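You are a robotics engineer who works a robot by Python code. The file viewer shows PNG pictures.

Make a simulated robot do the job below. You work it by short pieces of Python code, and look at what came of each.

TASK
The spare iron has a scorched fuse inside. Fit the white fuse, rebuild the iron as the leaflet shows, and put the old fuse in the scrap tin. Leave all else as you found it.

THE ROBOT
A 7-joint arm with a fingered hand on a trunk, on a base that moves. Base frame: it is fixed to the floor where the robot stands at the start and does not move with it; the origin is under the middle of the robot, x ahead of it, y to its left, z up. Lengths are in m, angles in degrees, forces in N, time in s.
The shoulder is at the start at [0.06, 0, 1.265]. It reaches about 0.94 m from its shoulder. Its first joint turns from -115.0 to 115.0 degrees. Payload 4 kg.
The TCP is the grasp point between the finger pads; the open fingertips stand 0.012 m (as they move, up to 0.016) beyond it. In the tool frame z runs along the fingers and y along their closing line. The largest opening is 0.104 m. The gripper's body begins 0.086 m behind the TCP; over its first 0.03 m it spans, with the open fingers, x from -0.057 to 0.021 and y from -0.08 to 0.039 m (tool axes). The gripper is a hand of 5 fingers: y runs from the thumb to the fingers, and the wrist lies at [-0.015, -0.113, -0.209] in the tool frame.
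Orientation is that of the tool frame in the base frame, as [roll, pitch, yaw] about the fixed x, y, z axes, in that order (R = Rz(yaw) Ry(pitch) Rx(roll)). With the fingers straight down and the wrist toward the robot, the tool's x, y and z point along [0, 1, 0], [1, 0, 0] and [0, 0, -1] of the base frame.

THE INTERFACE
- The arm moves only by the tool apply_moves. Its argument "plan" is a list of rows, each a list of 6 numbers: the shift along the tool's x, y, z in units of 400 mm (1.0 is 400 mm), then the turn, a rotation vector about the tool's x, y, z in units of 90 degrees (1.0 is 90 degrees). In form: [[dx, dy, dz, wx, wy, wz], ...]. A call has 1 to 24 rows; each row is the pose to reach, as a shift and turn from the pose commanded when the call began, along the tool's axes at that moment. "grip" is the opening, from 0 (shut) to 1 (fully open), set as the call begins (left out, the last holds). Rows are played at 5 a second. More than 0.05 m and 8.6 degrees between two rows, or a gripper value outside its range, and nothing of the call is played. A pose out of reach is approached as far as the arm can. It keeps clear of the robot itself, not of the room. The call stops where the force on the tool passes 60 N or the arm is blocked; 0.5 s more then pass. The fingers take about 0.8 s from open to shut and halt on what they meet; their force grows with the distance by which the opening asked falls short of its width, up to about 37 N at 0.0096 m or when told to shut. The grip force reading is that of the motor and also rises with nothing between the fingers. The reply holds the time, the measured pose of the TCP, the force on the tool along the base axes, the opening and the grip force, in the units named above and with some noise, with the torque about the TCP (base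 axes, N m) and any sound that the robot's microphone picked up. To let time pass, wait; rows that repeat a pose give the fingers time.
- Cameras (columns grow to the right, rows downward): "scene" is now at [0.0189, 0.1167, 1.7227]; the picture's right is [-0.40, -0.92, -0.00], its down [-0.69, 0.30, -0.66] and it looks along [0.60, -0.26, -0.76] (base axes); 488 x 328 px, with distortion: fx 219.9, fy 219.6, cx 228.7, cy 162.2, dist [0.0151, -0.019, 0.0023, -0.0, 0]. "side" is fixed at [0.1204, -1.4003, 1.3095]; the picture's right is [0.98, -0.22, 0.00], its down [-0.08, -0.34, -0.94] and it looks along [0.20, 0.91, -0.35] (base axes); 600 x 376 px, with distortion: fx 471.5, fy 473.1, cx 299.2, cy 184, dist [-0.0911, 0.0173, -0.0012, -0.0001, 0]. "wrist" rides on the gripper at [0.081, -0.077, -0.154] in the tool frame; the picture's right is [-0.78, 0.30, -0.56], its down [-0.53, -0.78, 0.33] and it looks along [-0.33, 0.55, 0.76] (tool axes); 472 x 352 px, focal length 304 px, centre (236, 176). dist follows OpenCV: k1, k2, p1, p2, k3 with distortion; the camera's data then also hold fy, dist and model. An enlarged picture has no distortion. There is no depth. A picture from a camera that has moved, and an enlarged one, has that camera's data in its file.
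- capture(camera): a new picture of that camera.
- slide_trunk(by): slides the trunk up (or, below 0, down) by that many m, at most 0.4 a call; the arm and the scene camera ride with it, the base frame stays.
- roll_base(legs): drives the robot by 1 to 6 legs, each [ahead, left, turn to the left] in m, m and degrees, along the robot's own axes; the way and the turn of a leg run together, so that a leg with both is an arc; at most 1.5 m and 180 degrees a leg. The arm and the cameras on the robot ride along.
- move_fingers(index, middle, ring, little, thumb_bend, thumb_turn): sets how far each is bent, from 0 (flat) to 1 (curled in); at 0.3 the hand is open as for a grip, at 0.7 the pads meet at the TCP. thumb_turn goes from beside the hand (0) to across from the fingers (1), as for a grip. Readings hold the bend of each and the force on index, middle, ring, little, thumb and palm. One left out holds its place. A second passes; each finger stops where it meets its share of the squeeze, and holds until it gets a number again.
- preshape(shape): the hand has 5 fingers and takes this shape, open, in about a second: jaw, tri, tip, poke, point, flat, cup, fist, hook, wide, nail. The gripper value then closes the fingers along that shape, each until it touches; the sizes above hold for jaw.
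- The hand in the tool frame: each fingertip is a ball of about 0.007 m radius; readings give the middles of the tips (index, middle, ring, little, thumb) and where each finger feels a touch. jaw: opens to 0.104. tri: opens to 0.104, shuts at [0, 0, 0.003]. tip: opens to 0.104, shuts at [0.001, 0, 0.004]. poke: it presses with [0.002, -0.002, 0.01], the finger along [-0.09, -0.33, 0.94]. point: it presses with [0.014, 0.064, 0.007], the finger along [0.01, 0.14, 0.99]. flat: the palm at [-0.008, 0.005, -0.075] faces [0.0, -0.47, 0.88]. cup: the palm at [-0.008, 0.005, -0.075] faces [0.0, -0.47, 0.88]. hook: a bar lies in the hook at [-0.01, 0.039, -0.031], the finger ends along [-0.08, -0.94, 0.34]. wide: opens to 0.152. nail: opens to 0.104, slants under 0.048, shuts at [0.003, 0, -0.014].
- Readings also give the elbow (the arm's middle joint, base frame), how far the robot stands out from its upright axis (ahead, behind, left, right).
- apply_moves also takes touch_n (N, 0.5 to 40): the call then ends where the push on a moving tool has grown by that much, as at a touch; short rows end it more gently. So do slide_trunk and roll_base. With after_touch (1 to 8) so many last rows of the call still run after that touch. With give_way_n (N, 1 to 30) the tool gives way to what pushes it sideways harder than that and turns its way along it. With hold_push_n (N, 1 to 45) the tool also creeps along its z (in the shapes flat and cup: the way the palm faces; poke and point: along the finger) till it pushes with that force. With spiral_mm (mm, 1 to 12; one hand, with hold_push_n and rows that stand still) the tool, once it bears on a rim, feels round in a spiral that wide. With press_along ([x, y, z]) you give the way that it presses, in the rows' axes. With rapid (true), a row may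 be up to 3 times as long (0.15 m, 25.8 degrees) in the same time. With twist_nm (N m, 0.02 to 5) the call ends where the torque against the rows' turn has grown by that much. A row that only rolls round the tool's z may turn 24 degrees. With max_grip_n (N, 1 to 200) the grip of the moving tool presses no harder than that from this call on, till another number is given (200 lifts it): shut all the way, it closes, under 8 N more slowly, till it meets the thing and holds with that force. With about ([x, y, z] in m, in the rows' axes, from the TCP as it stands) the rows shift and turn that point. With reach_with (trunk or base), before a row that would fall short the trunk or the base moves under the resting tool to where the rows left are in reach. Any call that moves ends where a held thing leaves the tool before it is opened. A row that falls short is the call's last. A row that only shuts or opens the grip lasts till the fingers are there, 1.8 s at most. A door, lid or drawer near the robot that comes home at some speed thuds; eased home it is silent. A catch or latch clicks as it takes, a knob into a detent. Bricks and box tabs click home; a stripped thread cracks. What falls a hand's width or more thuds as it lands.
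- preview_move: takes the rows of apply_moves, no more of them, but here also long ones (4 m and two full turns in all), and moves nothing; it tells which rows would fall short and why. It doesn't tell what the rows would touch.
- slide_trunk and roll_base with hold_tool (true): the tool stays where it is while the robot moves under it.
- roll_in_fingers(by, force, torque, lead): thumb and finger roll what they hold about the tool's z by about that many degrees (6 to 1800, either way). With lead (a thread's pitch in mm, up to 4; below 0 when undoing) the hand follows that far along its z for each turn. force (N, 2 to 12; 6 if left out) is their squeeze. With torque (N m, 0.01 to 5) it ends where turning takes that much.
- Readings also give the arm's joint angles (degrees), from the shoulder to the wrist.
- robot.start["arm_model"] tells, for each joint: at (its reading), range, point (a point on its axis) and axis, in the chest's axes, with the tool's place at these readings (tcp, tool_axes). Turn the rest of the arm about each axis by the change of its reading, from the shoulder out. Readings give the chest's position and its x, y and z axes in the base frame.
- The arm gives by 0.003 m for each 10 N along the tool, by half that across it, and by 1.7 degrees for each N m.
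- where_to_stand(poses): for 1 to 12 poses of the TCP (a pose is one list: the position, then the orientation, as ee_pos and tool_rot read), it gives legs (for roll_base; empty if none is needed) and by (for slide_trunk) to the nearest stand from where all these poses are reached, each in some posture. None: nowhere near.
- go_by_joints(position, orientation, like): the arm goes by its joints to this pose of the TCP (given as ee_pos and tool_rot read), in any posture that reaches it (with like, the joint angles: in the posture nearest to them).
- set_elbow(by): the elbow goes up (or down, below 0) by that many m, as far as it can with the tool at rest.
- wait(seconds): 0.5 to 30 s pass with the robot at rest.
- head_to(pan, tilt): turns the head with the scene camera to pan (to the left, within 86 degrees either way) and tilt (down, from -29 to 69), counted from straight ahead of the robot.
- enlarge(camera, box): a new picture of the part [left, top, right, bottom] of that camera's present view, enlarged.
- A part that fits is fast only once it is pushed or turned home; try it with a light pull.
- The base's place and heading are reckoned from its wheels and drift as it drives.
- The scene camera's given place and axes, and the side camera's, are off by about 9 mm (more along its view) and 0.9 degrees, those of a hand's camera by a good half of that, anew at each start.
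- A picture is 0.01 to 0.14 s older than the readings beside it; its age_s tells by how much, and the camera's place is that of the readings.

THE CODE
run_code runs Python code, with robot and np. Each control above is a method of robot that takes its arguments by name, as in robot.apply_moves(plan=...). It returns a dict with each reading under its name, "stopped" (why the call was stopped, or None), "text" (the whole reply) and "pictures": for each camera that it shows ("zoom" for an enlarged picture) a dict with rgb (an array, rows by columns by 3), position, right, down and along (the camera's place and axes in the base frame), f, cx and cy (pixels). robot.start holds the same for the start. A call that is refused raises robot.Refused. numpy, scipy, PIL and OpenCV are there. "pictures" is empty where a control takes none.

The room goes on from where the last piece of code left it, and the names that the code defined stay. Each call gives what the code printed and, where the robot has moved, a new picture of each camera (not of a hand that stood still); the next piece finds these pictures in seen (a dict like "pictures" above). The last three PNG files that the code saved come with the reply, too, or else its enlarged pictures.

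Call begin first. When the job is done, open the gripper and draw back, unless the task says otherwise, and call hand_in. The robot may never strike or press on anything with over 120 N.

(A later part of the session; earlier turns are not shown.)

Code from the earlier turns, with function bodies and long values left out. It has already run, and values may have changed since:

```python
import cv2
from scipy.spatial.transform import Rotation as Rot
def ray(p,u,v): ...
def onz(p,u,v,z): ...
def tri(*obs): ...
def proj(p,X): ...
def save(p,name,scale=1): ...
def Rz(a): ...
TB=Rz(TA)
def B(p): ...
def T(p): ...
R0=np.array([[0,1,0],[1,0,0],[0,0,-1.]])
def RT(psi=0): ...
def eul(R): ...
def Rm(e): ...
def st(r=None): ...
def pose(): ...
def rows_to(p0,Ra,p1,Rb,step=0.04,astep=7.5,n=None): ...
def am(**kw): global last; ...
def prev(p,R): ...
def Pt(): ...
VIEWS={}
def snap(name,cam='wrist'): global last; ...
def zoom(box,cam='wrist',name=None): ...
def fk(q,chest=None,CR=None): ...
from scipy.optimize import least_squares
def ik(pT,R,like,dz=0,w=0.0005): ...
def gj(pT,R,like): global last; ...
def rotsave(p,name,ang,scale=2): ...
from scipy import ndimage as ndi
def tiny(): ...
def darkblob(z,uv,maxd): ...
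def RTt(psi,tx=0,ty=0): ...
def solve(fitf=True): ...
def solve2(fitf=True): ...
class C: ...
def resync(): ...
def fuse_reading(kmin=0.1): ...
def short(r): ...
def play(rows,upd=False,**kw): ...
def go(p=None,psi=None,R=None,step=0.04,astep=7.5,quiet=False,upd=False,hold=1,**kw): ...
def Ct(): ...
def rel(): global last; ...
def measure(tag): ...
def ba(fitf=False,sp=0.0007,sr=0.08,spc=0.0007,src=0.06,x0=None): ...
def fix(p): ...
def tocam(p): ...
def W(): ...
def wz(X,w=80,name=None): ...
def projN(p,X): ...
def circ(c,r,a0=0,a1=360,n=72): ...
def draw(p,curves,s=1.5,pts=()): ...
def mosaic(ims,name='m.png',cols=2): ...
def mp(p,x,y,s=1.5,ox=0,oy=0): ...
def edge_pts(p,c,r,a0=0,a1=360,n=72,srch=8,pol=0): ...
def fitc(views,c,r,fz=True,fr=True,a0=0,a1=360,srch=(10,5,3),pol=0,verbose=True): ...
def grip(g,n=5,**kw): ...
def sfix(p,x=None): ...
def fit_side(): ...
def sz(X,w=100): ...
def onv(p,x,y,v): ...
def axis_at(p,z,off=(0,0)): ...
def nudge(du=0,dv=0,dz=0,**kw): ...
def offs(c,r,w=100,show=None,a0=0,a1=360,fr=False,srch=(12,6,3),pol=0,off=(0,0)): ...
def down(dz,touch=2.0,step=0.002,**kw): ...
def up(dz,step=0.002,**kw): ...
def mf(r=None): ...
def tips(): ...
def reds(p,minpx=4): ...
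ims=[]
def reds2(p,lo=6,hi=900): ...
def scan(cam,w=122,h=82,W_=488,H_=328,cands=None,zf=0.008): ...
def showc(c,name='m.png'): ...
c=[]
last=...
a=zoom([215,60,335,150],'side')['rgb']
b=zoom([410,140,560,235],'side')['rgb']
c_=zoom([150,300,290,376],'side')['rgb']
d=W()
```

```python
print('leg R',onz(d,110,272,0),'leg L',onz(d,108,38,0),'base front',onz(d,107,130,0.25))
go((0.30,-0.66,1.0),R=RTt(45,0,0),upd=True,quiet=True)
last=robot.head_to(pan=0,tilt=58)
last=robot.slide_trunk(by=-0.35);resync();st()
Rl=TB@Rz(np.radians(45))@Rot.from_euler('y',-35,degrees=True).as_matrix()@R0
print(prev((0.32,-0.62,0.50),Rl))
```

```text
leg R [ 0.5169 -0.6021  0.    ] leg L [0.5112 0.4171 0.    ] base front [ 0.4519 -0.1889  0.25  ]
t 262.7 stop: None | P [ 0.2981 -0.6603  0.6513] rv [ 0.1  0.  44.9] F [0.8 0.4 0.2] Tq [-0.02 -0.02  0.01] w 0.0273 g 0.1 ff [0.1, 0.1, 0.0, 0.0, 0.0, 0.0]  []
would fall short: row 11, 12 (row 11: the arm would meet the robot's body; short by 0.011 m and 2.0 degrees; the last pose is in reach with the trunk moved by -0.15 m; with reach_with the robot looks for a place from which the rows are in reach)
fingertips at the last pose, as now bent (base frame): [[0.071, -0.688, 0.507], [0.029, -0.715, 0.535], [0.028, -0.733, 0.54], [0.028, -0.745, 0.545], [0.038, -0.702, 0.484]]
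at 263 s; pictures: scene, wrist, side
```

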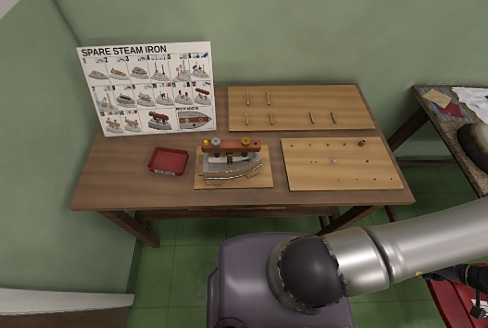

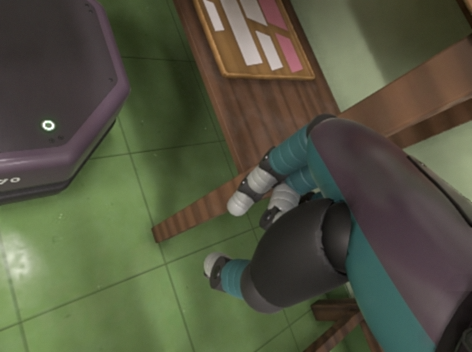

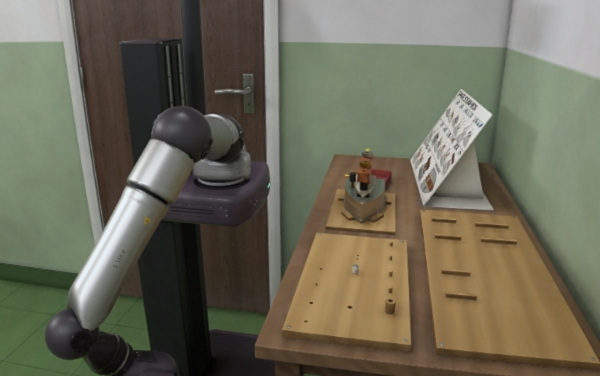

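```python
h=tocam(VIEWS['h-85_60'])
print('chair legs',onz(h,215,180,0),onz(h,251,178,0),'seat front',onz(h,215,158,0.43),onz(h,253,158,0.43),'table2 leg',onz(h,204,174,0))
_,_,pts=fk(last['joint angles']);print([T(p).round(2) for p in pts[3:]])
Rl=TB@Rz(np.radians(35))@Rot.from_euler('y',-30,degrees=True).as_matrix()@R0
print(prev((0.36,-0.60,0.68),Rl))
go((0.36,-0.60,0.68),R=Rl,upd=True)
_,_,pts=fk(last['joint angles']);print([T(p).round(2) for p in pts[3:]],last['stands out'])
```

```text
chair legs [ 0.3576 -0.9589  0.    ] [ 0.0338 -1.0092  0.    ] seat front [ 0.3316 -0.9352  0.43  ] [ 0.0551 -0.9609  0.43  ] table2 leg [ 0.4658 -1.01    0.    ]
[array([ 0.33, -0.53,  1.11]), array([ 0.3 , -0.6 ,  1.03]), array([ 0.23, -0.75,  0.86]), array([ 0.26, -0.72,  0.8 ])]
every row is in reach
fingertips at the last pose, as now bent (base frame): [[0.118, -0.688, 0.686], [0.074, -0.707, 0.718], [0.07, -0.724, 0.723], [0.068, -0.736, 0.728], [0.081, -0.696, 0.665]]
t 264.3 stop: None | P [ 0.3595 -0.6028  0.6783] rv [  9.2 -29.1  34.2] F [1.3 0.2 0.2] Tq [0.02 0.04 0.  ] w 0.0273 g 0.1 ff [0.0, 0.1, 0.1, 0.0, 0.0, 0.0]  []
[array([ 0.29, -0.54,  1.09]), array([ 0.26, -0.6 ,  1.  ]), array([ 0.2 , -0.73,  0.8 ]), array([ 0.26, -0.69,  0.78])] [0.276, 0.276, 0.276, 0.597]
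at 264 s; pictures: scene, wrist, side
```

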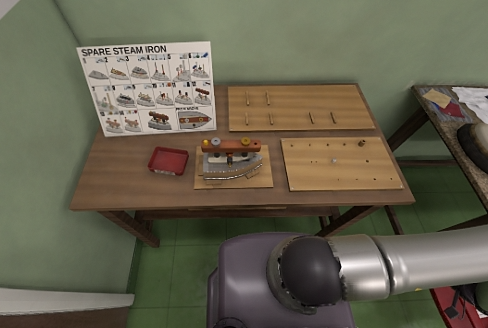

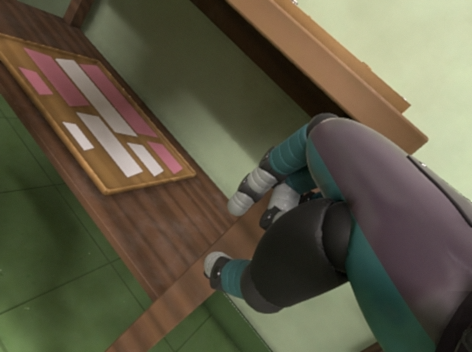

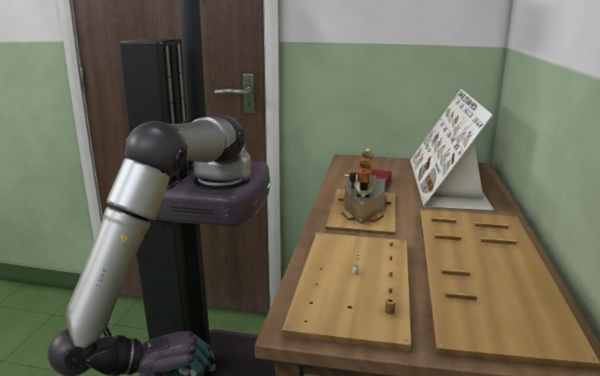

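```python
c=[];scan('wrist',118,88,472,352,cands=c,zf=0.45)
last=robot.slide_trunk(by=-0.33);resync();st()
a=W();scan('wrist',118,88,472,352,cands=c)
showc(c,'c.png');save(a,'a.png',2)
```

```text
t 269.1 stop: None | P [ 0.3597 -0.6005  0.3501] rv [  9.2 -29.1  34.2] F [-0.1 -0.3 -0.2] Tq [ 0.03 -0.03 -0.05] w 0.0273 g 0.0 ff [0.1, 0.0, 0.1, 0.0, 0.0, 0.1]  []
0 [ 0.6  -0.14] 57 | 1 [ 0.73 -0.11] 9 | 2 [ 0.63 -0.15] 23 |
at 269 s; pictures: scene, wrist, side, c.png, a.png
```

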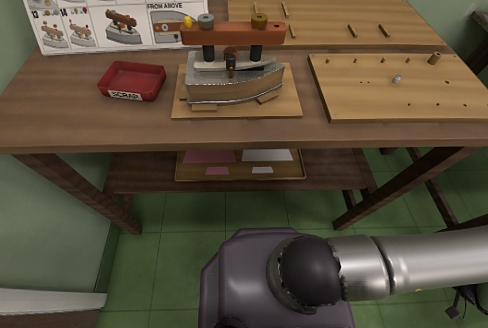

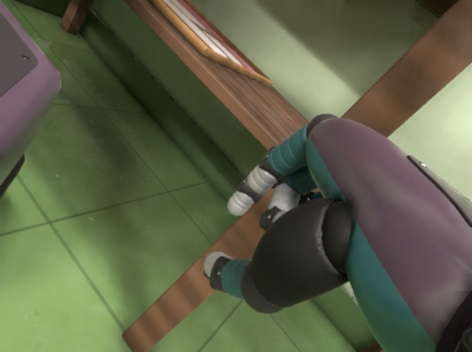

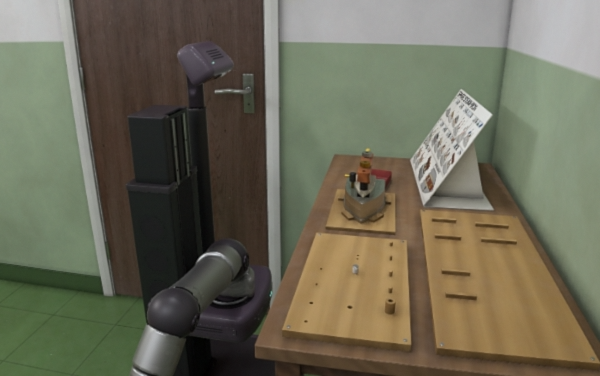

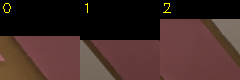

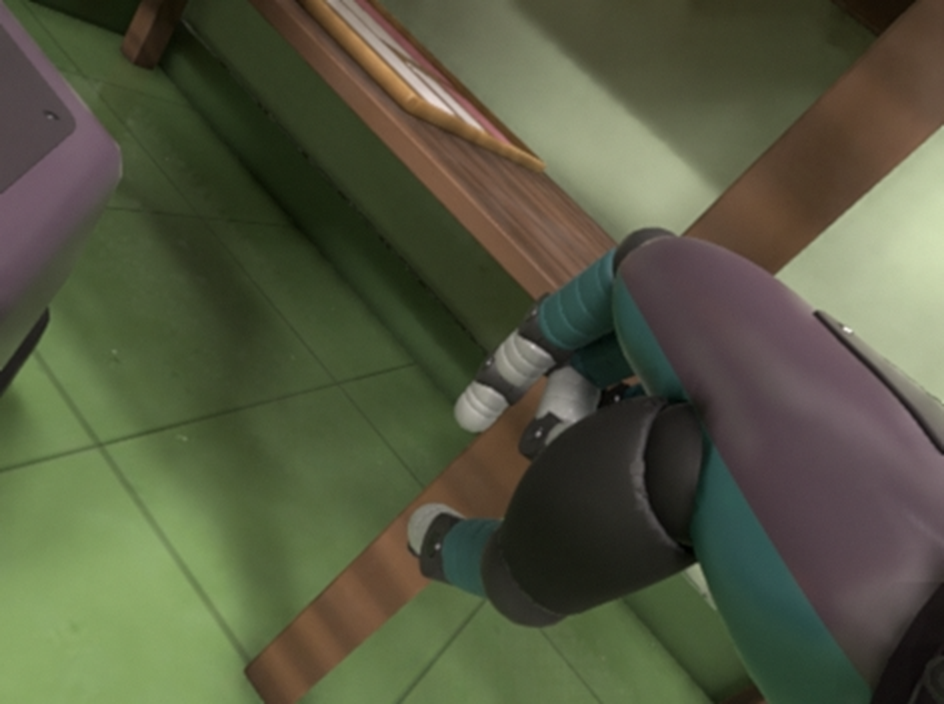

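```python
c=[];ims=[]
a=zoom([85,5,315,130],'scene')['rgb']
for pan,tilt in ((0,69),(80,50),(-80,45),(-45,45)):
    last=robot.head_to(pan=pan,tilt=tilt);ims.append(snap('tmp','scene')['rgb']);scan('scene',cands=c)
c=[k for k in c if k[1][0]<1.15]
showc(c,'c.png');mosaic([a]+ims[1:],'m.png')
```

```text
0 [1.03 0.14] 6 | 1 [0.99 0.1 ] 11 | 2 [1.02 0.03] 181 | 3 [0.99 0.03] 87 | 4 [1.02 0.01] 11 | 5 [1.   0.01] 7 | 6 [ 0.99 -0.  ] 38 | 7 [1. 0.] 8 | 8 [ 1.03 -0.01] 18 | 9 [-1.88 -4.58] 264 | 10 [ 1.   -0.04] 36 | 11 [0.98 0.08] 65 | 12 [0.95 0.05] 19 | 13 [0.99 0.17] 34 | 14 [ 0.93 -0.05] 148 | 15 [-0.33 -2.17] 317 | 16 [-0.02 -1.54] 7 |
at 276 s; pictures: scene, wrist, side, c.png, m.png
```

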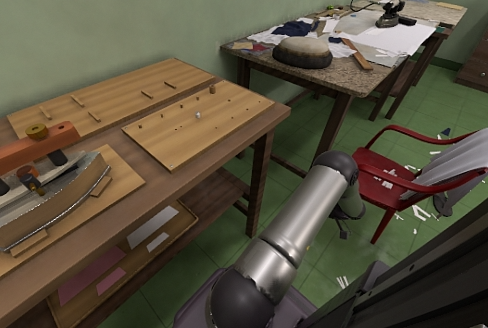

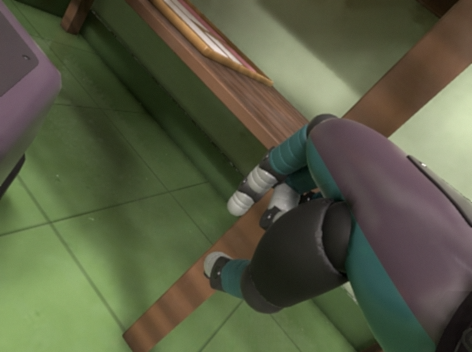

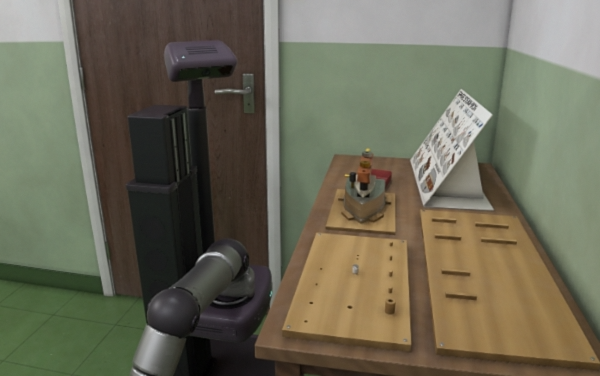

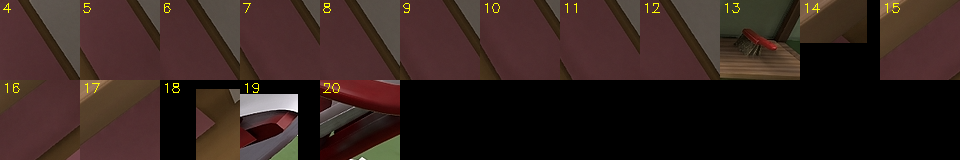

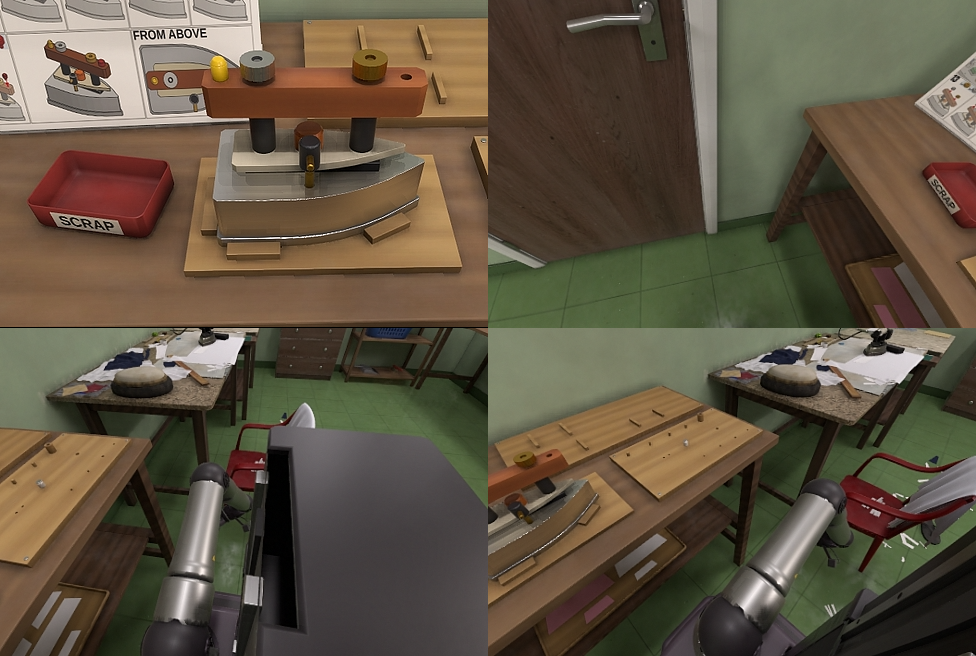

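```python
def bright(p,g=0.7): return (255*(p['rgb']/255.)**g).astype(np.uint8)
ims=[bright(zoom([0,0,160,120]))];c=[]
for psi,tl in ((0,-30),(-35,-30)):
    Rl=TB@Rz(np.radians(psi))@Rot.from_euler('y',tl,degrees=True).as_matrix()@R0
    r=go((0.36,-0.66,0.36),R=Rl,upd=True);ims.append(bright(W()));scan('wrist',118,88,472,352,cands=c);print(last['stands out'])
showc(c,'c.png');mosaic(ims,cols=3)
```

```text
t 278.8 stop: None | P [ 0.3631 -0.6592  0.3603] rv [  0.1 -30.   -0.1] F [ 0.5 -0.1  0. ] Tq [ 0.   -0.03  0.01] w 0.0273 g 0.1 ff [0.0, 0.1, 0.0, 0.0, 0.1, 0.0]  []
[0.276, 0.276, 0.276, 0.528]
t 280.4 stop: None | P [ 0.3597 -0.6601  0.359 ] rv [ -9.5 -29.  -34.2] F [-0.  -0.2  1.2] Tq [ 0.02  0.03 -0.03] w 0.0273 g 0.0 ff [0.1, 0.1, 0.0, 0.1, 0.0, 0.1]  []
[0.276, 0.276, 0.276, 0.508]
0 [ 0.34 -1.01] 9 |
at 280 s; pictures: scene, wrist, side, c.png, m.png
```

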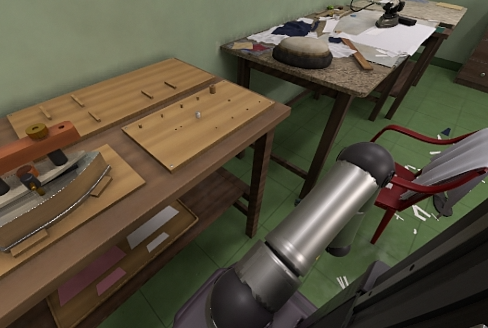

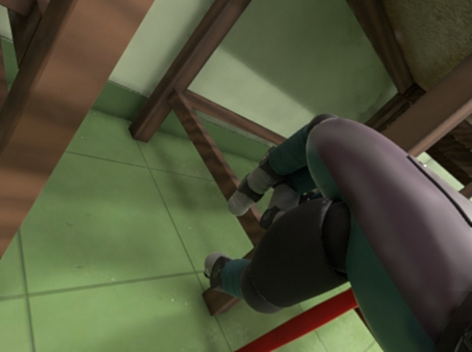

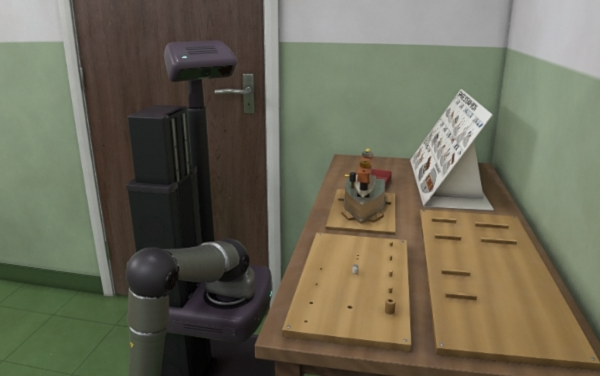

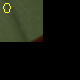

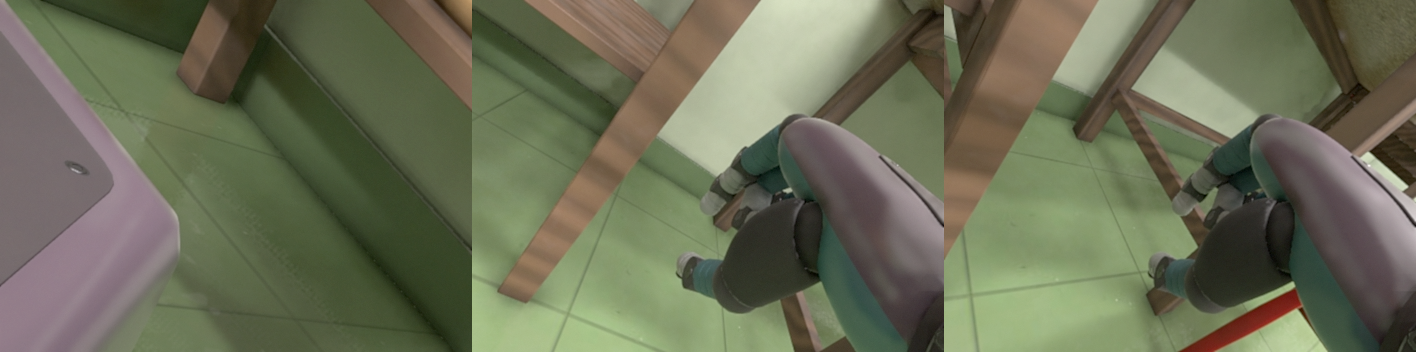

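```python
go((0.33,-0.64,0.36),0,upd=True)
last=robot.slide_trunk(by=0.35);last=robot.slide_trunk(by=0.33);resync();st();print(last['chest position'],last['joint angles'])
c=[];ims=[]
for pp,psi in (((0.15,-0.68,1.05),-90),((0.05,-0.62,1.05),-150)):
    print(prev(pp,RT(psi))[:200])
```

```text
t 282.4 stop: None | P [ 0.3286 -0.6411  0.3595] rv [-0.1  0.1  0.1] F [-0.1  0.3  0. ] Tq [0.02 0.01 0.01] w 0.0273 g 0.0 ff [0.1, 0.0, 0.0, 0.0, 0.0, 0.0]  []
t 291.9 stop: None | P [ 0.3287 -0.6417  1.0396] rv [-0.1  0.1  0.2] F [-0.6 -1.1 -0.4] Tq [-0.01 -0.01 -0.02] w 0.0273 g 0.0 ff [0.0, 0.1, 0.1, 0.1, 0.0, 0.1]  []
[0.1146, -0.2651, 1.3617] [79.2, 59.6, -23.8, 94.6, -107.6, -61.9, 31.3]
every row is in reach
fingertips at the last pose, as now bent (base frame): [[-0.136, -0.702, 1.046], [-0.135, -0.677, 1.097], [-0.148, -0.667, 1.105], [-0.158, -0.661, 1.112], [-0.119, -0.663, 1.047
every row is in reach
fingertips at the last pose, as now bent (base frame): [[-0.217, -0.591, 1.045], [-0.194, -0.579, 1.096], [-0.192, -0.563, 1.104], [-0.192, -0.552, 1.111], [-0.174, -0.586, 1.046
at 292 s; pictures: scene, wrist, side
```

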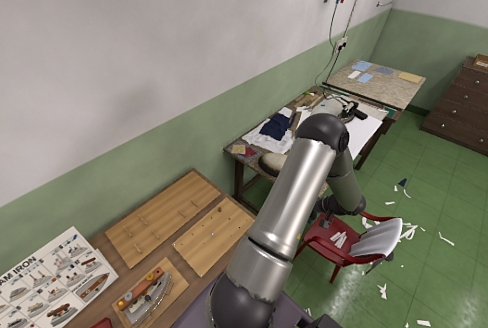

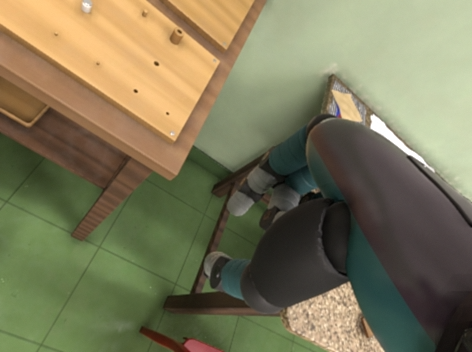

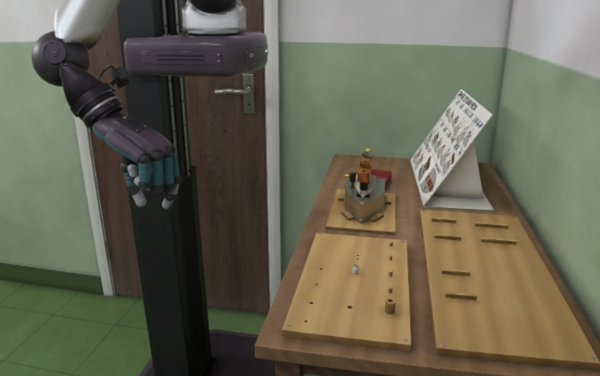

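```python
for pp,psi in (((0.15,-0.68,1.05),-90),((0.05,-0.62,1.05),-150),((0.05,-0.62,1.05),-178)):
    r=go(pp,psi,upd=True);ims.append(W()['rgb']);scan('wrist',118,88,472,352,cands=c);print(last['joint angles'])
showc(c,'c.png');mosaic(ims,cols=3)
```

```text
t 295.2 stop: None | P [ 0.1503 -0.6798  1.0505] rv [ -0.1  -0.2 -90.2] F [-0.5 -0.2  0. ] Tq [0.03 0.   0.01] w 0.0273 g 0.1 ff [0.1, 0.0, 0.1, 0.0, 0.1, 0.0]  []
[88.1, 54.8, -26.8, 109.4, -51.9, -33.0, 50.0]
t 298.0 stop: None | P [ 0.048  -0.6201  1.0482] rv [   0.5   -0.3 -149.8] F [ 0.9 -0.7  0.4] Tq [0.   0.02 0.03] w 0.0273 g 0.0 ff [0.0, 0.1, 0.0, 0.0, 0.0, 0.0]  []
[79.5, 58.2, -37.0, 112.4, -9.5, -8.0, 65.3]
t 299.5 stop: None | P [ 0.0506 -0.6181  1.0494] rv [  -0.2    0.2 -178.2] F [0.1 0.3 0. ] Tq [0.01 0.   0.02] w 0.0273 g 0.1 ff [0.0, 0.1, 0.0, 0.0, 0.1, 0.1]  []
[70.7, 64.3, -43.9, 104.4, 6.3, 16.6, 80.2]
0 [ 0.32 -1.03] 117 | 1 [ 0.37 -1.55] 55 | 2 [ 0.33 -1.59] 33 | 3 [ 0.01 -1.27] 134 | 4 [-0.13 -1.31] 6 | 5 [-0.33 -2.12] 30 | 6 [-0.32 -1.45] 374 | 7 [-0.09 -0.43] 356 | 8 [-0.9  -0.62] 8 | 9 [-0.09 -0.43] 325 | 10 [-1.44  0.19] 34 |
at 299 s; pictures: scene, wrist, side, c.png, m.png
```

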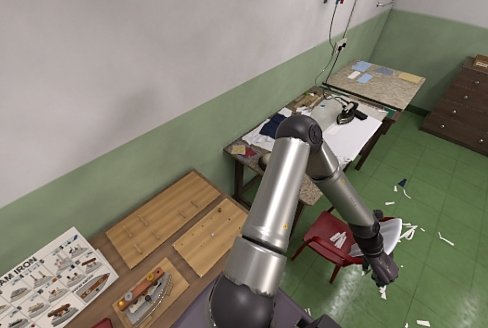

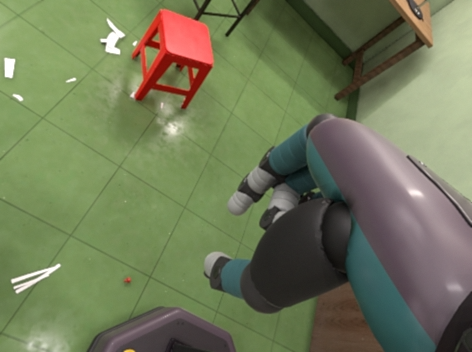

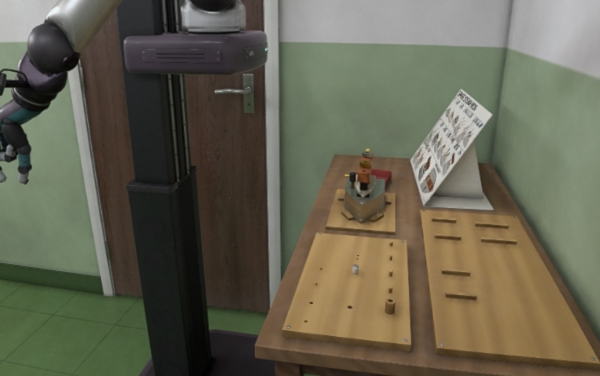

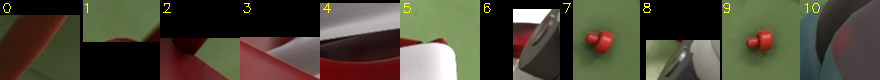

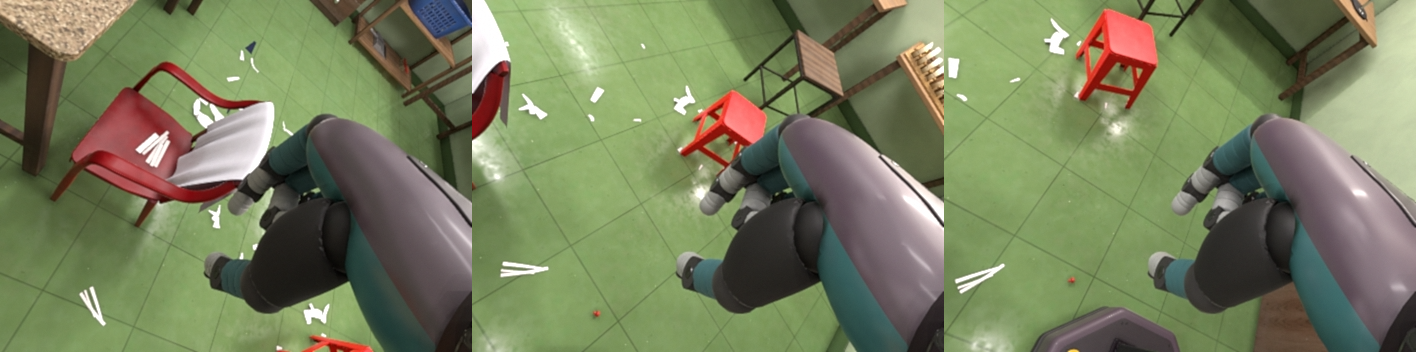

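```python
a=wz((-0.09,-0.43,0.009),40);save(a,'a.png',1)
b=reds2(a,hi=90000);im=a['rgb'].astype(float);m=(im[...,0]>1.5*im[...,1]);ys,xs=np.nonzero(m)
print(onz(a,xs.mean(),ys.mean(),0.009))
def topview(p,c,size=0.06,res=400,ang=0):
    g=(np.arange(res)+0.5)/res*size-size/2
    Vv,Uu=np.meshgrid(-g,-g)
    X=np.stack([c[0]+Uu,c[1]+Vv,0*Uu+c[2]],-1);uv=projN(p,X).astype(np.float32)
    return cv2.remap(p['rgb'],uv[...,0],uv[...,1],cv2.INTER_CUBIC)
PL=onz(a,xs.mean(),ys.mean(),0.009)
mosaic([a['rgb'],topview(a,PL,0.06,350)],'a.png')
```

```text
[-0.0848 -0.4343  0.009 ]
at 299 s; pictures: a.png
```

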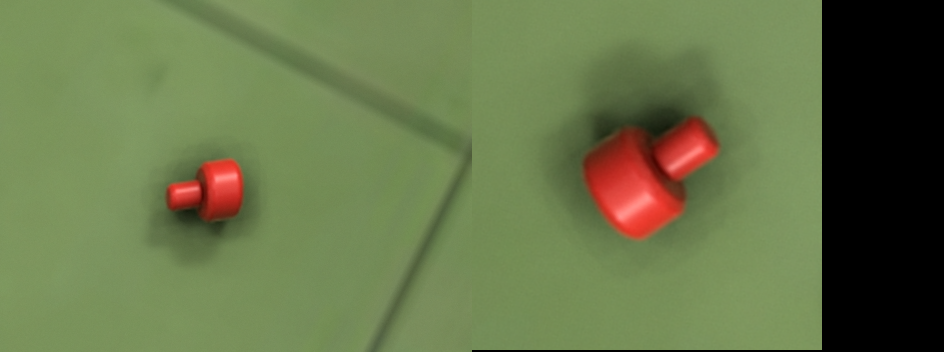

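```python
go((0.15,-0.68,1.10),-90,upd=True,quiet=True);go((0.42,-0.56,1.12),-37,upd=True)
print(last['joint angles'],last['stands out'])
last=robot.head_to(pan=0,tilt=65)
last=robot.roll_base(legs=[[-0.12,0.26,0],[0,0,-100]]);resync();st()
def basepose():
    b=last['robot x, y, heading'];return T([b[0],b[1],0])[:2],b[2]+23
print(basepose(),last['stands out'])
```

```text
t 304.5 stop: None | P [ 0.4197 -0.5585  1.1211] rv [  0.    0.3 -37.2] F [-0.1  0.2 -0.4] Tq [-0.05 -0.02 -0.01] w 0.0273 g 0.0 ff [0.1, 0.0, 0.0, 0.0, 0.0, 0.0]  []
[75.2, 32.6, -6.0, 127.5, -71.8, -28.1, 34.7] [0.276, 0.276, 0.276, 0.425]
t 312.0 stop: None | P [-0.2988 -0.095   1.1201] rv [   0.4    0.1 -135.6] F [-0.7 -0.7  0. ] Tq [0.   0.04 0.  ] w 0.0273 g 0.0 ff [0.0, 0.0, 0.0, 0.0, 0.1, 0.1]  []
(array([0.0849, 0.0617]), -97.8) [0.276, 0.276, 0.276, 0.425]
at 312 s; pictures: scene, wrist, side
```

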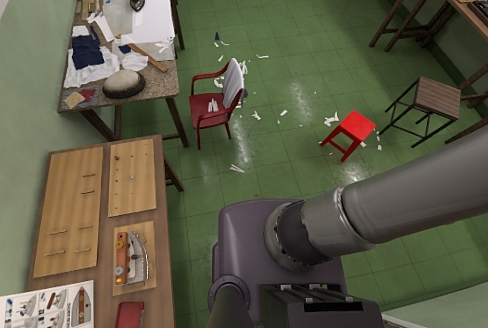

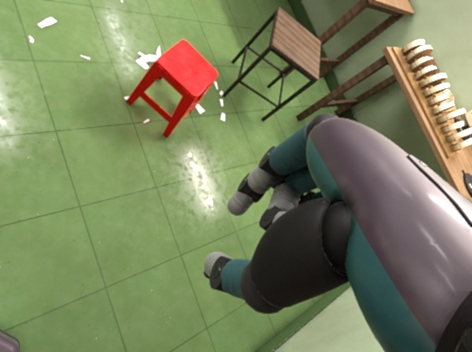

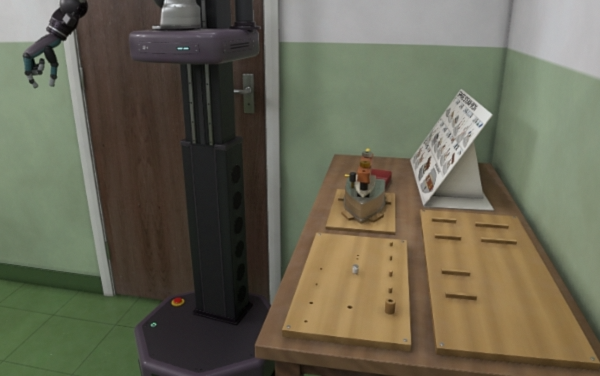

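```python
go((-0.20,-0.32,1.05),-147,upd=True,quiet=True);go((-0.085,-0.434,1.0),-147,upd=True);print(last['joint angles'])
print(robot.where_to_stand(poses=[[float(x) for x in list(B((-0.085,-0.434,0.012)))+list(eul(RT(-147)))]])['text'])
last=robot.slide_trunk(by=-0.4);last=robot.slide_trunk(by=-0.4);resync();st();print(last['trunk travel left (down, up)'])
print(prev((-0.085,-0.434,0.012),RT(-147)))
```

```text
t 316.5 stop: None | P [-0.0847 -0.4349  0.9992] rv [  -0.1   -0.  -147.1] F [-0.1  1.2 -0.4] Tq [ 0.04 -0.02  0.02] w 0.0273 g 0.1 ff [0.0, 0.0, 0.0, 0.0, 0.0, 0.1]  []
[-16.2, 61.2, -22.9, 110.3, 45.5, -15.1, 11.1]
legs: []
by: -0.8
t 327.4 stop: None | P [-0.0845 -0.4343  0.1998] rv [  -0.1   -0.  -147. ] F [-0.4 -1.3 -0.2] Tq [ 0.02 -0.    0.  ] w 0.0273 g 0.1 ff [0.0, 0.0, 0.0, 0.0, 0.0, 0.1]  []
[-0.145, 0.845]
every row is in reach
fingertips at the last pose, as now bent (base frame): [[-0.269, -0.37, 0.008], [-0.247, -0.357, 0.059], [-0.246, -0.341, 0.067], [-0.247, -0.33, 0.074], [-0.227, -0.363, 0.009]]
at 327 s; pictures: scene, wrist, side
```

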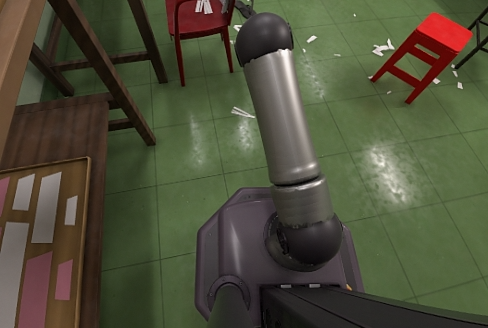

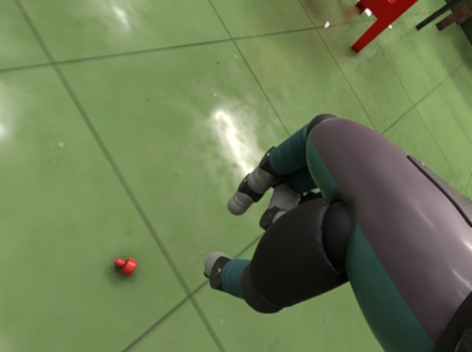

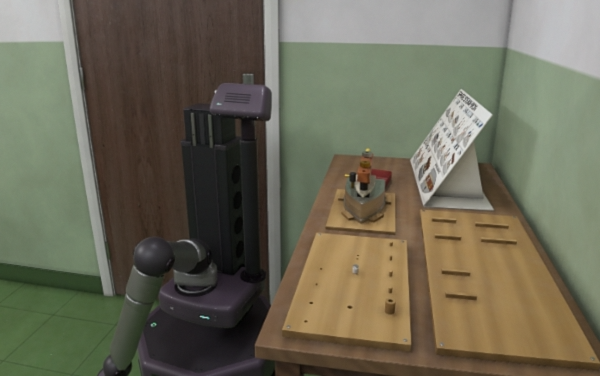

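```python
def redmask(p):
    im=cv2.GaussianBlur(p['rgb'].astype(np.float32),(0,0),0.8);m=(im[...,0]>1.45*im[...,1])&(im[...,0]>1.45*im[...,2])&(im[...,1]-im[...,2]<0.22*im[...,0]+6)
    lab,n=ndi.label(m);k=np.argmax(np.bincount(lab.ravel())[1:])+1;return ndi.binary_fill_holes(lab==k)
def ring3(c,a,s,r,n=32):
    e1=np.cross(a,[0,0,1.]) if abs(a[2])<0.9 else np.cross(a,[1.,0,0]);e1/=np.linalg.norm(e1);e2=np.cross(a,e1);t=np.linspace(0,2*np.pi,n,endpoint=False)
    return c+a*s+r*(np.outer(np.cos(t),e1)+np.outer(np.sin(t),e2))
from scipy.spatial import ConvexHull
def sil_d(p,c,a,segs,pts):
    D=[]
    for sg in segs:
        uv=projN(p,np.concatenate([ring3(c,a,s,r) for s,r in sg]));E=ConvexHull(uv).equations
        D.append((pts@E[:,:2].T+E[:,2]).max(1))
    return np.min(D,0)
def contour(m):
    c=max(cv2.findContours(m.astype(np.uint8),cv2.RETR_EXTERNAL,cv2.CHAIN_APPROX_NONE)[0],key=len)[:,0].astype(float);return c[::3]
def ax(h,pt): return np.array([np.cos(h)*np.cos(pt),np.sin(h)*np.cos(pt),np.sin(pt)])
def plugsegs(R=0.009,L=0.0105,r=0.004,l=0.011): return [[(-L/2,R-0.0013),(-L/2+0.0013,R),(L/2-0.0008,R),(L/2,R-0.0008)],[(L/2,r),(L/2+l-0.0008,r),(L/2+l,r-0.0008)]]
def fitplug(views,c0,h0,fz=False,fs=False,dims=(0.009,0.0105,0.004,0.011)):
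    pts=[contour(redmask(p)) for p in views]
    def res(x):
        o=[sil_d(p,x[:3],ax(x[3],x[4]),plugsegs(*x[5:]),q)+0.5 for p,q in zip(views,pts)]
        return np.r_[np.concatenate(o),(x[2]-c0[2])*(1e2 if fz else 1e6),(x[5:]-dims)*(1e3 if fs else 1e6),x[4]*20]
    s=least_squares(res,np.r_[c0,h0,0,dims],loss='soft_l1',x_scale=[1e-3]*3+[0.1]*2+[1e-3]*4)
    print('plug',s.x[:3],np.degrees(s.x[3:5]).round(1),s.x[5:],'res',np.median(np.abs(s.fun)).round(2));return s.x
def plugcurves(x): return [ring3(x[:3],ax(x[3],x[4]),s,r) for sg in plugsegs(*x[5:]) for s,r in (sg[0],sg[-1])]
PL=onz(W(),127,266,0.009);print(PL)
go((PL[0],PL[1],0.07),-147,upd=True,quiet=True);a=wz(PL,70)
go((PL[0],PL[1],0.06),-110,upd=True,quiet=True);b=wz(PL,70)
xp=fitplug([a,b],PL,np.radians(-57),fz=True,fs=True)
mosaic([draw(a,plugcurves(xp),1),draw(b,plugcurves(xp),1)])
```

```text
[-0.0765 -0.4393  0.009 ]
plug [-0.0791 -0.4377  0.0067] [-54.    1.6] [0.0088 0.0103 0.0039 0.0104] res 0.92
at 331 s; pictures: scene, wrist, side, m.png
```

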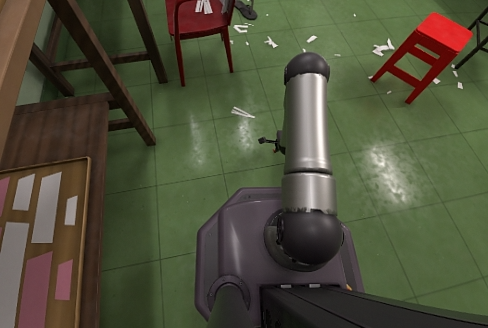

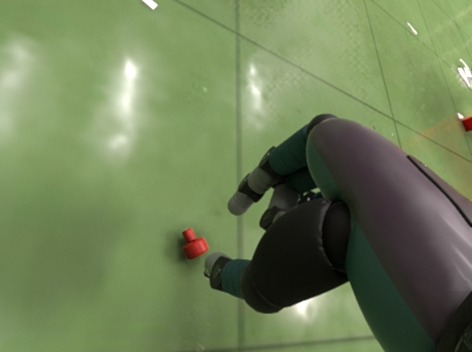

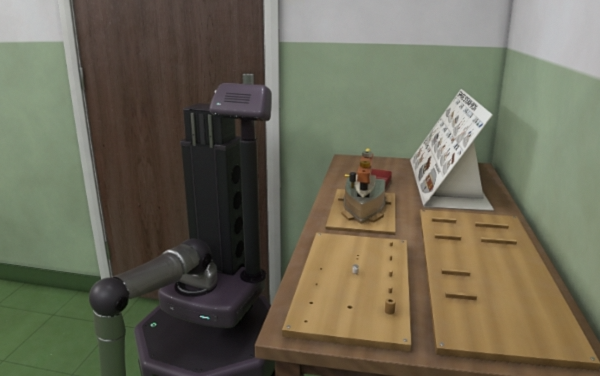

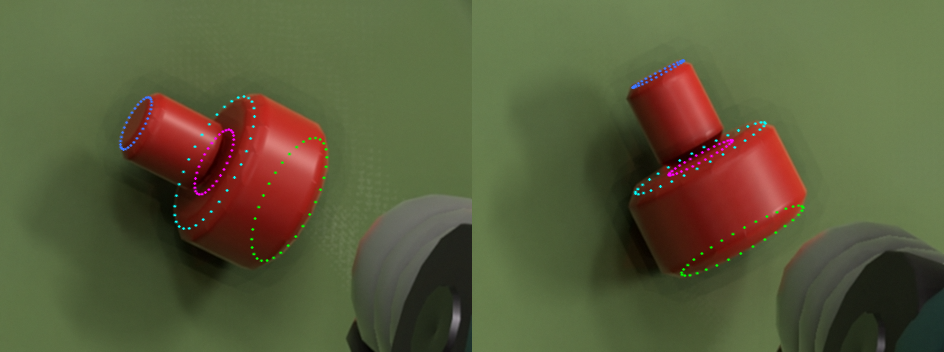

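```python
DIM=(0.0089,0.0102,0.0039,0.0104)
go((xp[0],xp[1],0.035),-144,upd=True,quiet=True)
a=wz(xp[:3],70);x=fitplug([a],np.r_[xp[:2],0.008],xp[3],dims=DIM);d=x[:3]-axis_at(a,0.008);print(d)
nudge(d[0],d[1],-0.015)
down(0.014,touch=1.5,step=0.001);print(mf(),tips())
a=wz(xp[:3],90);save(a,'a.png')
```

```text
plug [-0.0785 -0.4366  0.008 ] [-54.   1.] [0.0089 0.0102 0.0039 0.0104] res 0.58
[ 0.0003 -0.0002 -0.    ]
t 335.9 stop: stopped in row 11: the force on the tool changed by as much as was asked; the commanded pose now lies on the row's line, as far along as the tool got | P [-0.0791 -0.4381  0.0121] rv [   0.4   -0.3 -144.1] F [-0.1  0.4  0.8] Tq [ 0.04 -0.01  0.  ] w 0.0274 g 0.2 ff [0.0, 0.0, 0.1, 0.1, 0.0, 0.0]  [('stopped in row 11', "the force on the tool changed by as much as was asked; the commanded pose now lies on the row's line, as far along as the tool got")]
None [[-0.1, 20.6, 4.7], [-9.2, -2.7, -46.7], [-0.1, -22.0, 3.5]]
at 336 s; pictures: scene, wrist, side, a.png
```

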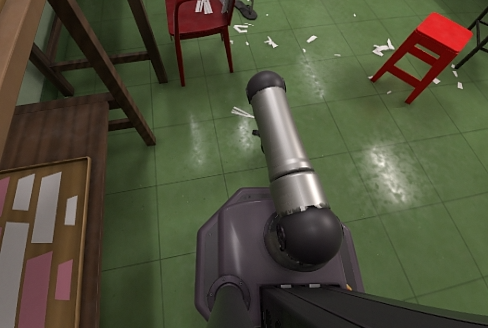

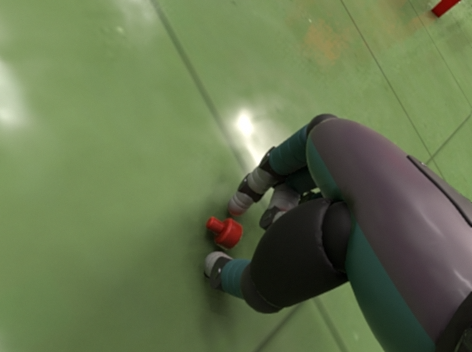

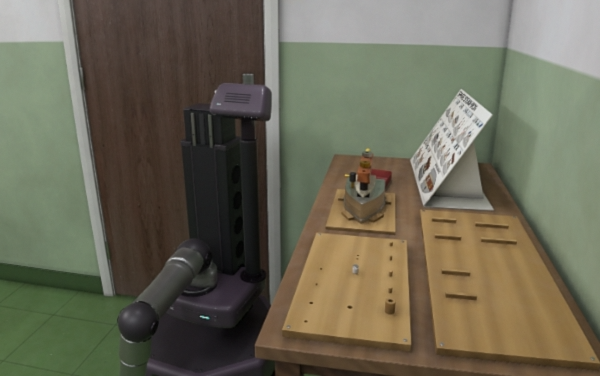

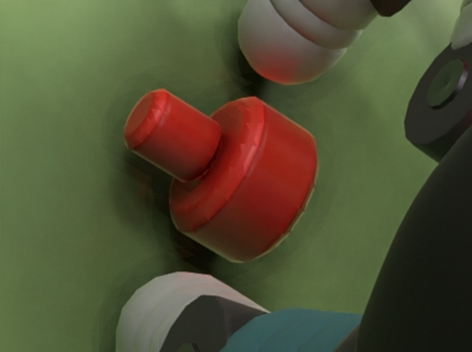

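```python
def totool(p,X): return p['R'].T@(np.array(X)-p['tcp'])
nudge(0,0,0.0008)
a=wz(xp[:3],90);x=fitplug([a],np.r_[xp[:2],a['tcp'][2]-0.004],xp[3],dims=DIM);print('in tool',totool(a,x[:3])*1000)
def gs(): print('w',last['grip_width'],'g',last['grasp_force'],'ff',last['finger forces'],'F',mf(),tips(),last.get('touch'),last.get('heard'))
W0=0.104
grip(0.0165/W0,n=8,max_grip_n=3);gs()
last=robot.wait(seconds=1);gs()
a=wz(xp[:3],90);save(a,'a.png')
```

```text
plug [-0.0786 -0.4375  0.0085] [-54.6  -1. ] [0.0089 0.0102 0.0039 0.0104] res 0.82
in tool [-0.6353 -0.4778  3.9986]
w 0.0182 g 3.3 ff [1.6, 0.0, 0.1, 0.0, 1.6, 0.0] F [-0.01  0.1  -0.09] [[0.8, 15.6, 3.4], [-9.2, -2.8, -52.9], [0.5, -15.3, 3.1]] [[-0.0007, 0.0086, 0.003], None, None, None, [0.0, -0.0077, 0.0028]] None
w 0.0182 g 3.4 ff [1.6, 0.0, 0.0, 0.1, 1.6, 0.0] F [ 0.01 -0.19  0.08] [[0.8, 15.6, 3.4], [-9.2, -2.8, -52.9], [0.5, -15.3, 3.1]] [[-0.0002, 0.0092, 0.0026], None, None, None, [0.0001, -0.0081, 0.0031]] None
at 340 s; pictures: scene, wrist, side, a.png
```

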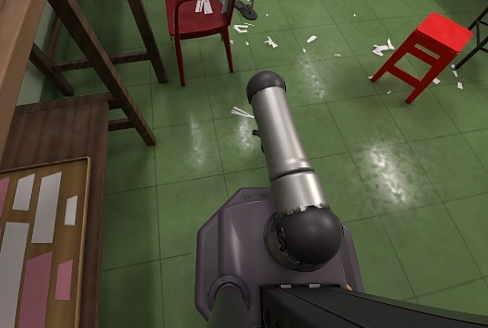

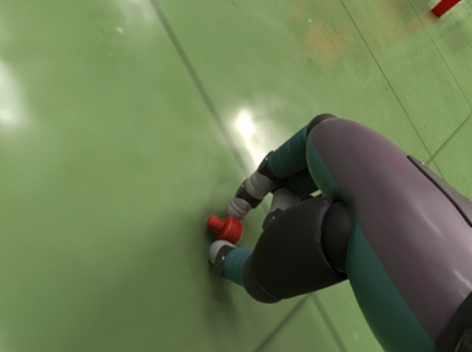

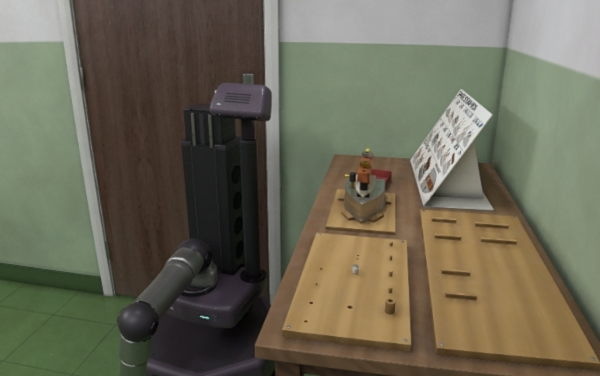

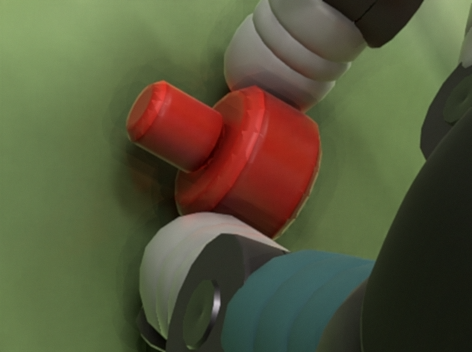

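```python
play([[0]*6]*6,max_grip_n=5);gs()
play([[0]*6]*6,max_grip_n=7);gs()
a=wz(xp[:3],90);save(a,'a.png')
```

```text
w 0.0142 g 0.5 ff [1.2, 0.0, 0.0, 0.0, 0.8, 0.1] F [-0.12  0.16  0.25] [[1.2, 16.0, 3.4], [-7.6, -4.5, -49.8], [0.5, -15.3, 3.1]] [[0.0014, 0.0123, 0.0068], None, None, None, [-0.0001, -0.0082, 0.0042]] None
w 0.0136 g 1.3 ff [1.1, 0.0, 0.0, 0.0, 1.5, 0.0] F [-0.    0.14  0.38] [[-0.1, 14.8, 4.3], [-9.6, -3.9, -51.6], [0.5, -15.3, 3.1]] [[0.0002, 0.0081, 0.0043], None, None, None, [-0.0008, -0.0077, 0.004]] None
at 343 s; pictures: scene, wrist, side, a.png
```

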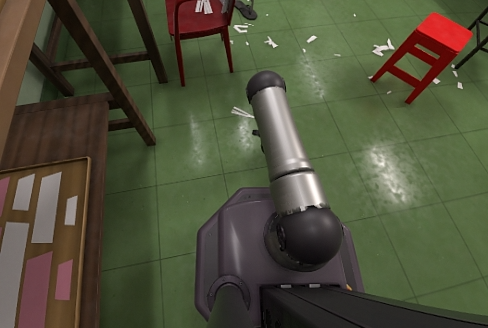

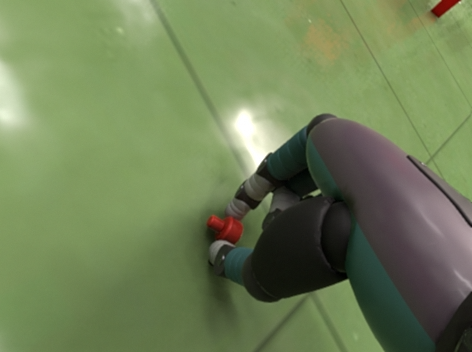

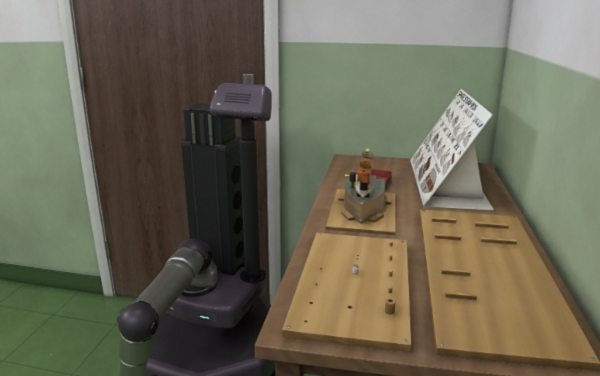

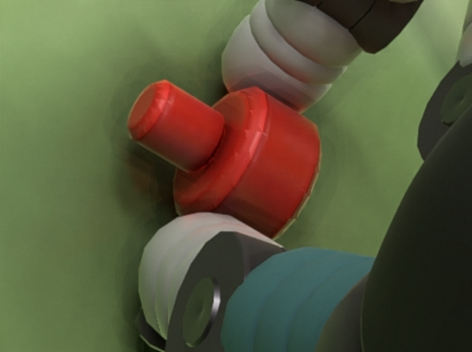

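```python
grip(0.013/W0,n=8,max_grip_n=5);gs()
last=robot.wait(seconds=1);gs()
a=wz(xp[:3],90);save(a,'a.png')
```

```text
w 0.0151 g 4.8 ff [4.5, 0.0, 0.0, 0.1, 4.5, 0.1] F [-0.02  0.09  0.21] [[1.6, 15.0, 3.6], [-9.2, -3.0, -55.2], [0.1, -13.1, 2.8]] [[0.0007, 0.0102, 0.0037], None, None, None, [0.0004, -0.0075, 0.0032]] None
w 0.0151 g 4.8 ff [4.5, 0.1, 0.1, 0.1, 4.5, 0.0] F [-0.12 -0.04 -0.15] [[1.6, 15.0, 3.6], [-9.2, -3.0, -55.2], [0.1, -13.1, 2.8]] [[0.0016, 0.0093, 0.0042], None, None, None, [-0.0001, -0.0072, 0.0025]] None
at 346 s; pictures: scene, wrist, side, a.png
```

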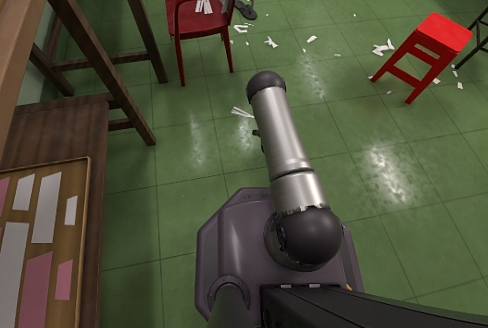

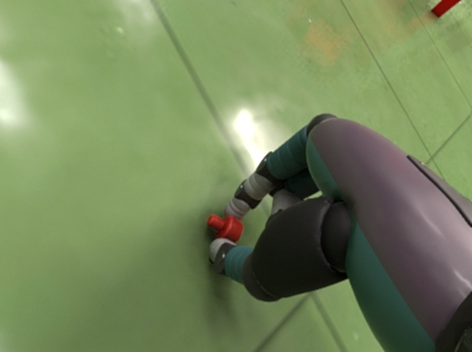

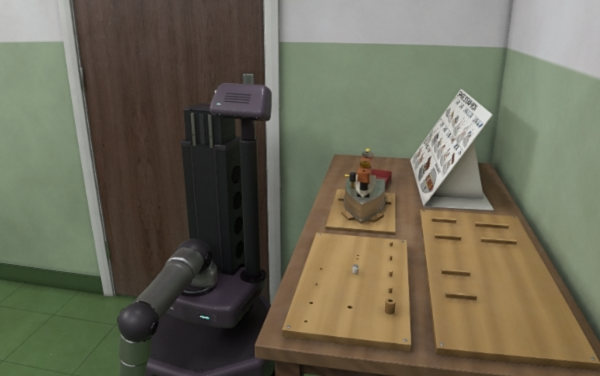

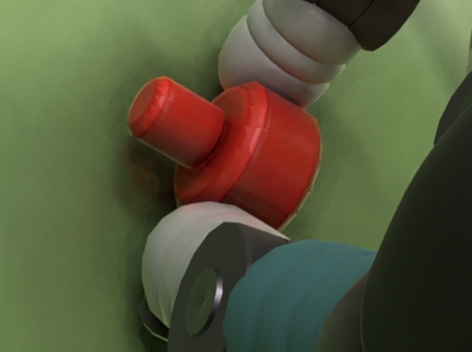

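```python
play([[0]*6]*5,max_grip_n=3);gs()
up(0.02);gs()
up(0.13,step=0.015);gs()
a=wz(Pt(),90);x=fitplug([a],a['tcp']+a['R']@[0,0,0.0035],xp[3],dims=DIM);print(totool(a,x[:3])*1000);save(a,'a.png')
```

```text
w 0.0139 g 3.0 ff [3.0, 0.1, 0.0, 0.0, 3.0, 0.0] F [ 0.06 -0.12  0.03] [[0.3, 14.8, 4.8], [-8.0, -3.4, -52.9], [0.0, -14.6, 3.4]] [[-0.0007, 0.0092, 0.0037], None, None, None, [0.0005, -0.0082, 0.0031]] None
w 0.0139 g 2.8 ff [3.1, 0.0, 0.0, 0.0, 3.0, 0.0] F [ 0.02  0.17 -0.09] [[0.3, 14.8, 4.8], [-8.0, -3.4, -52.9], [0.0, -14.6, 3.4]] [[-0.0003, 0.0099, 0.0049], None, None, None, [0.0001, -0.0073, 0.0032]] None
w 0.0139 g 3.3 ff [2.6, 0.1, 0.1, 0.0, 2.5, 0.0] F [-0.15 -0.03  0.21] [[0.3, 14.8, 4.8], [-9.5, -4.0, -52.0], [0.0, -14.6, 3.4]] [[-0.0005, 0.0101, 0.0041], None, None, None, [-0.0004, -0.0077, 0.0032]] None
plug [-0.0796 -0.4389  0.1583] [-52.6  -3.3] [0.0089 0.0102 0.0039 0.0104] res 1.86
[-0.3529  1.3295  3.4925]
at 354 s; pictures: scene, wrist, side, a.png
```

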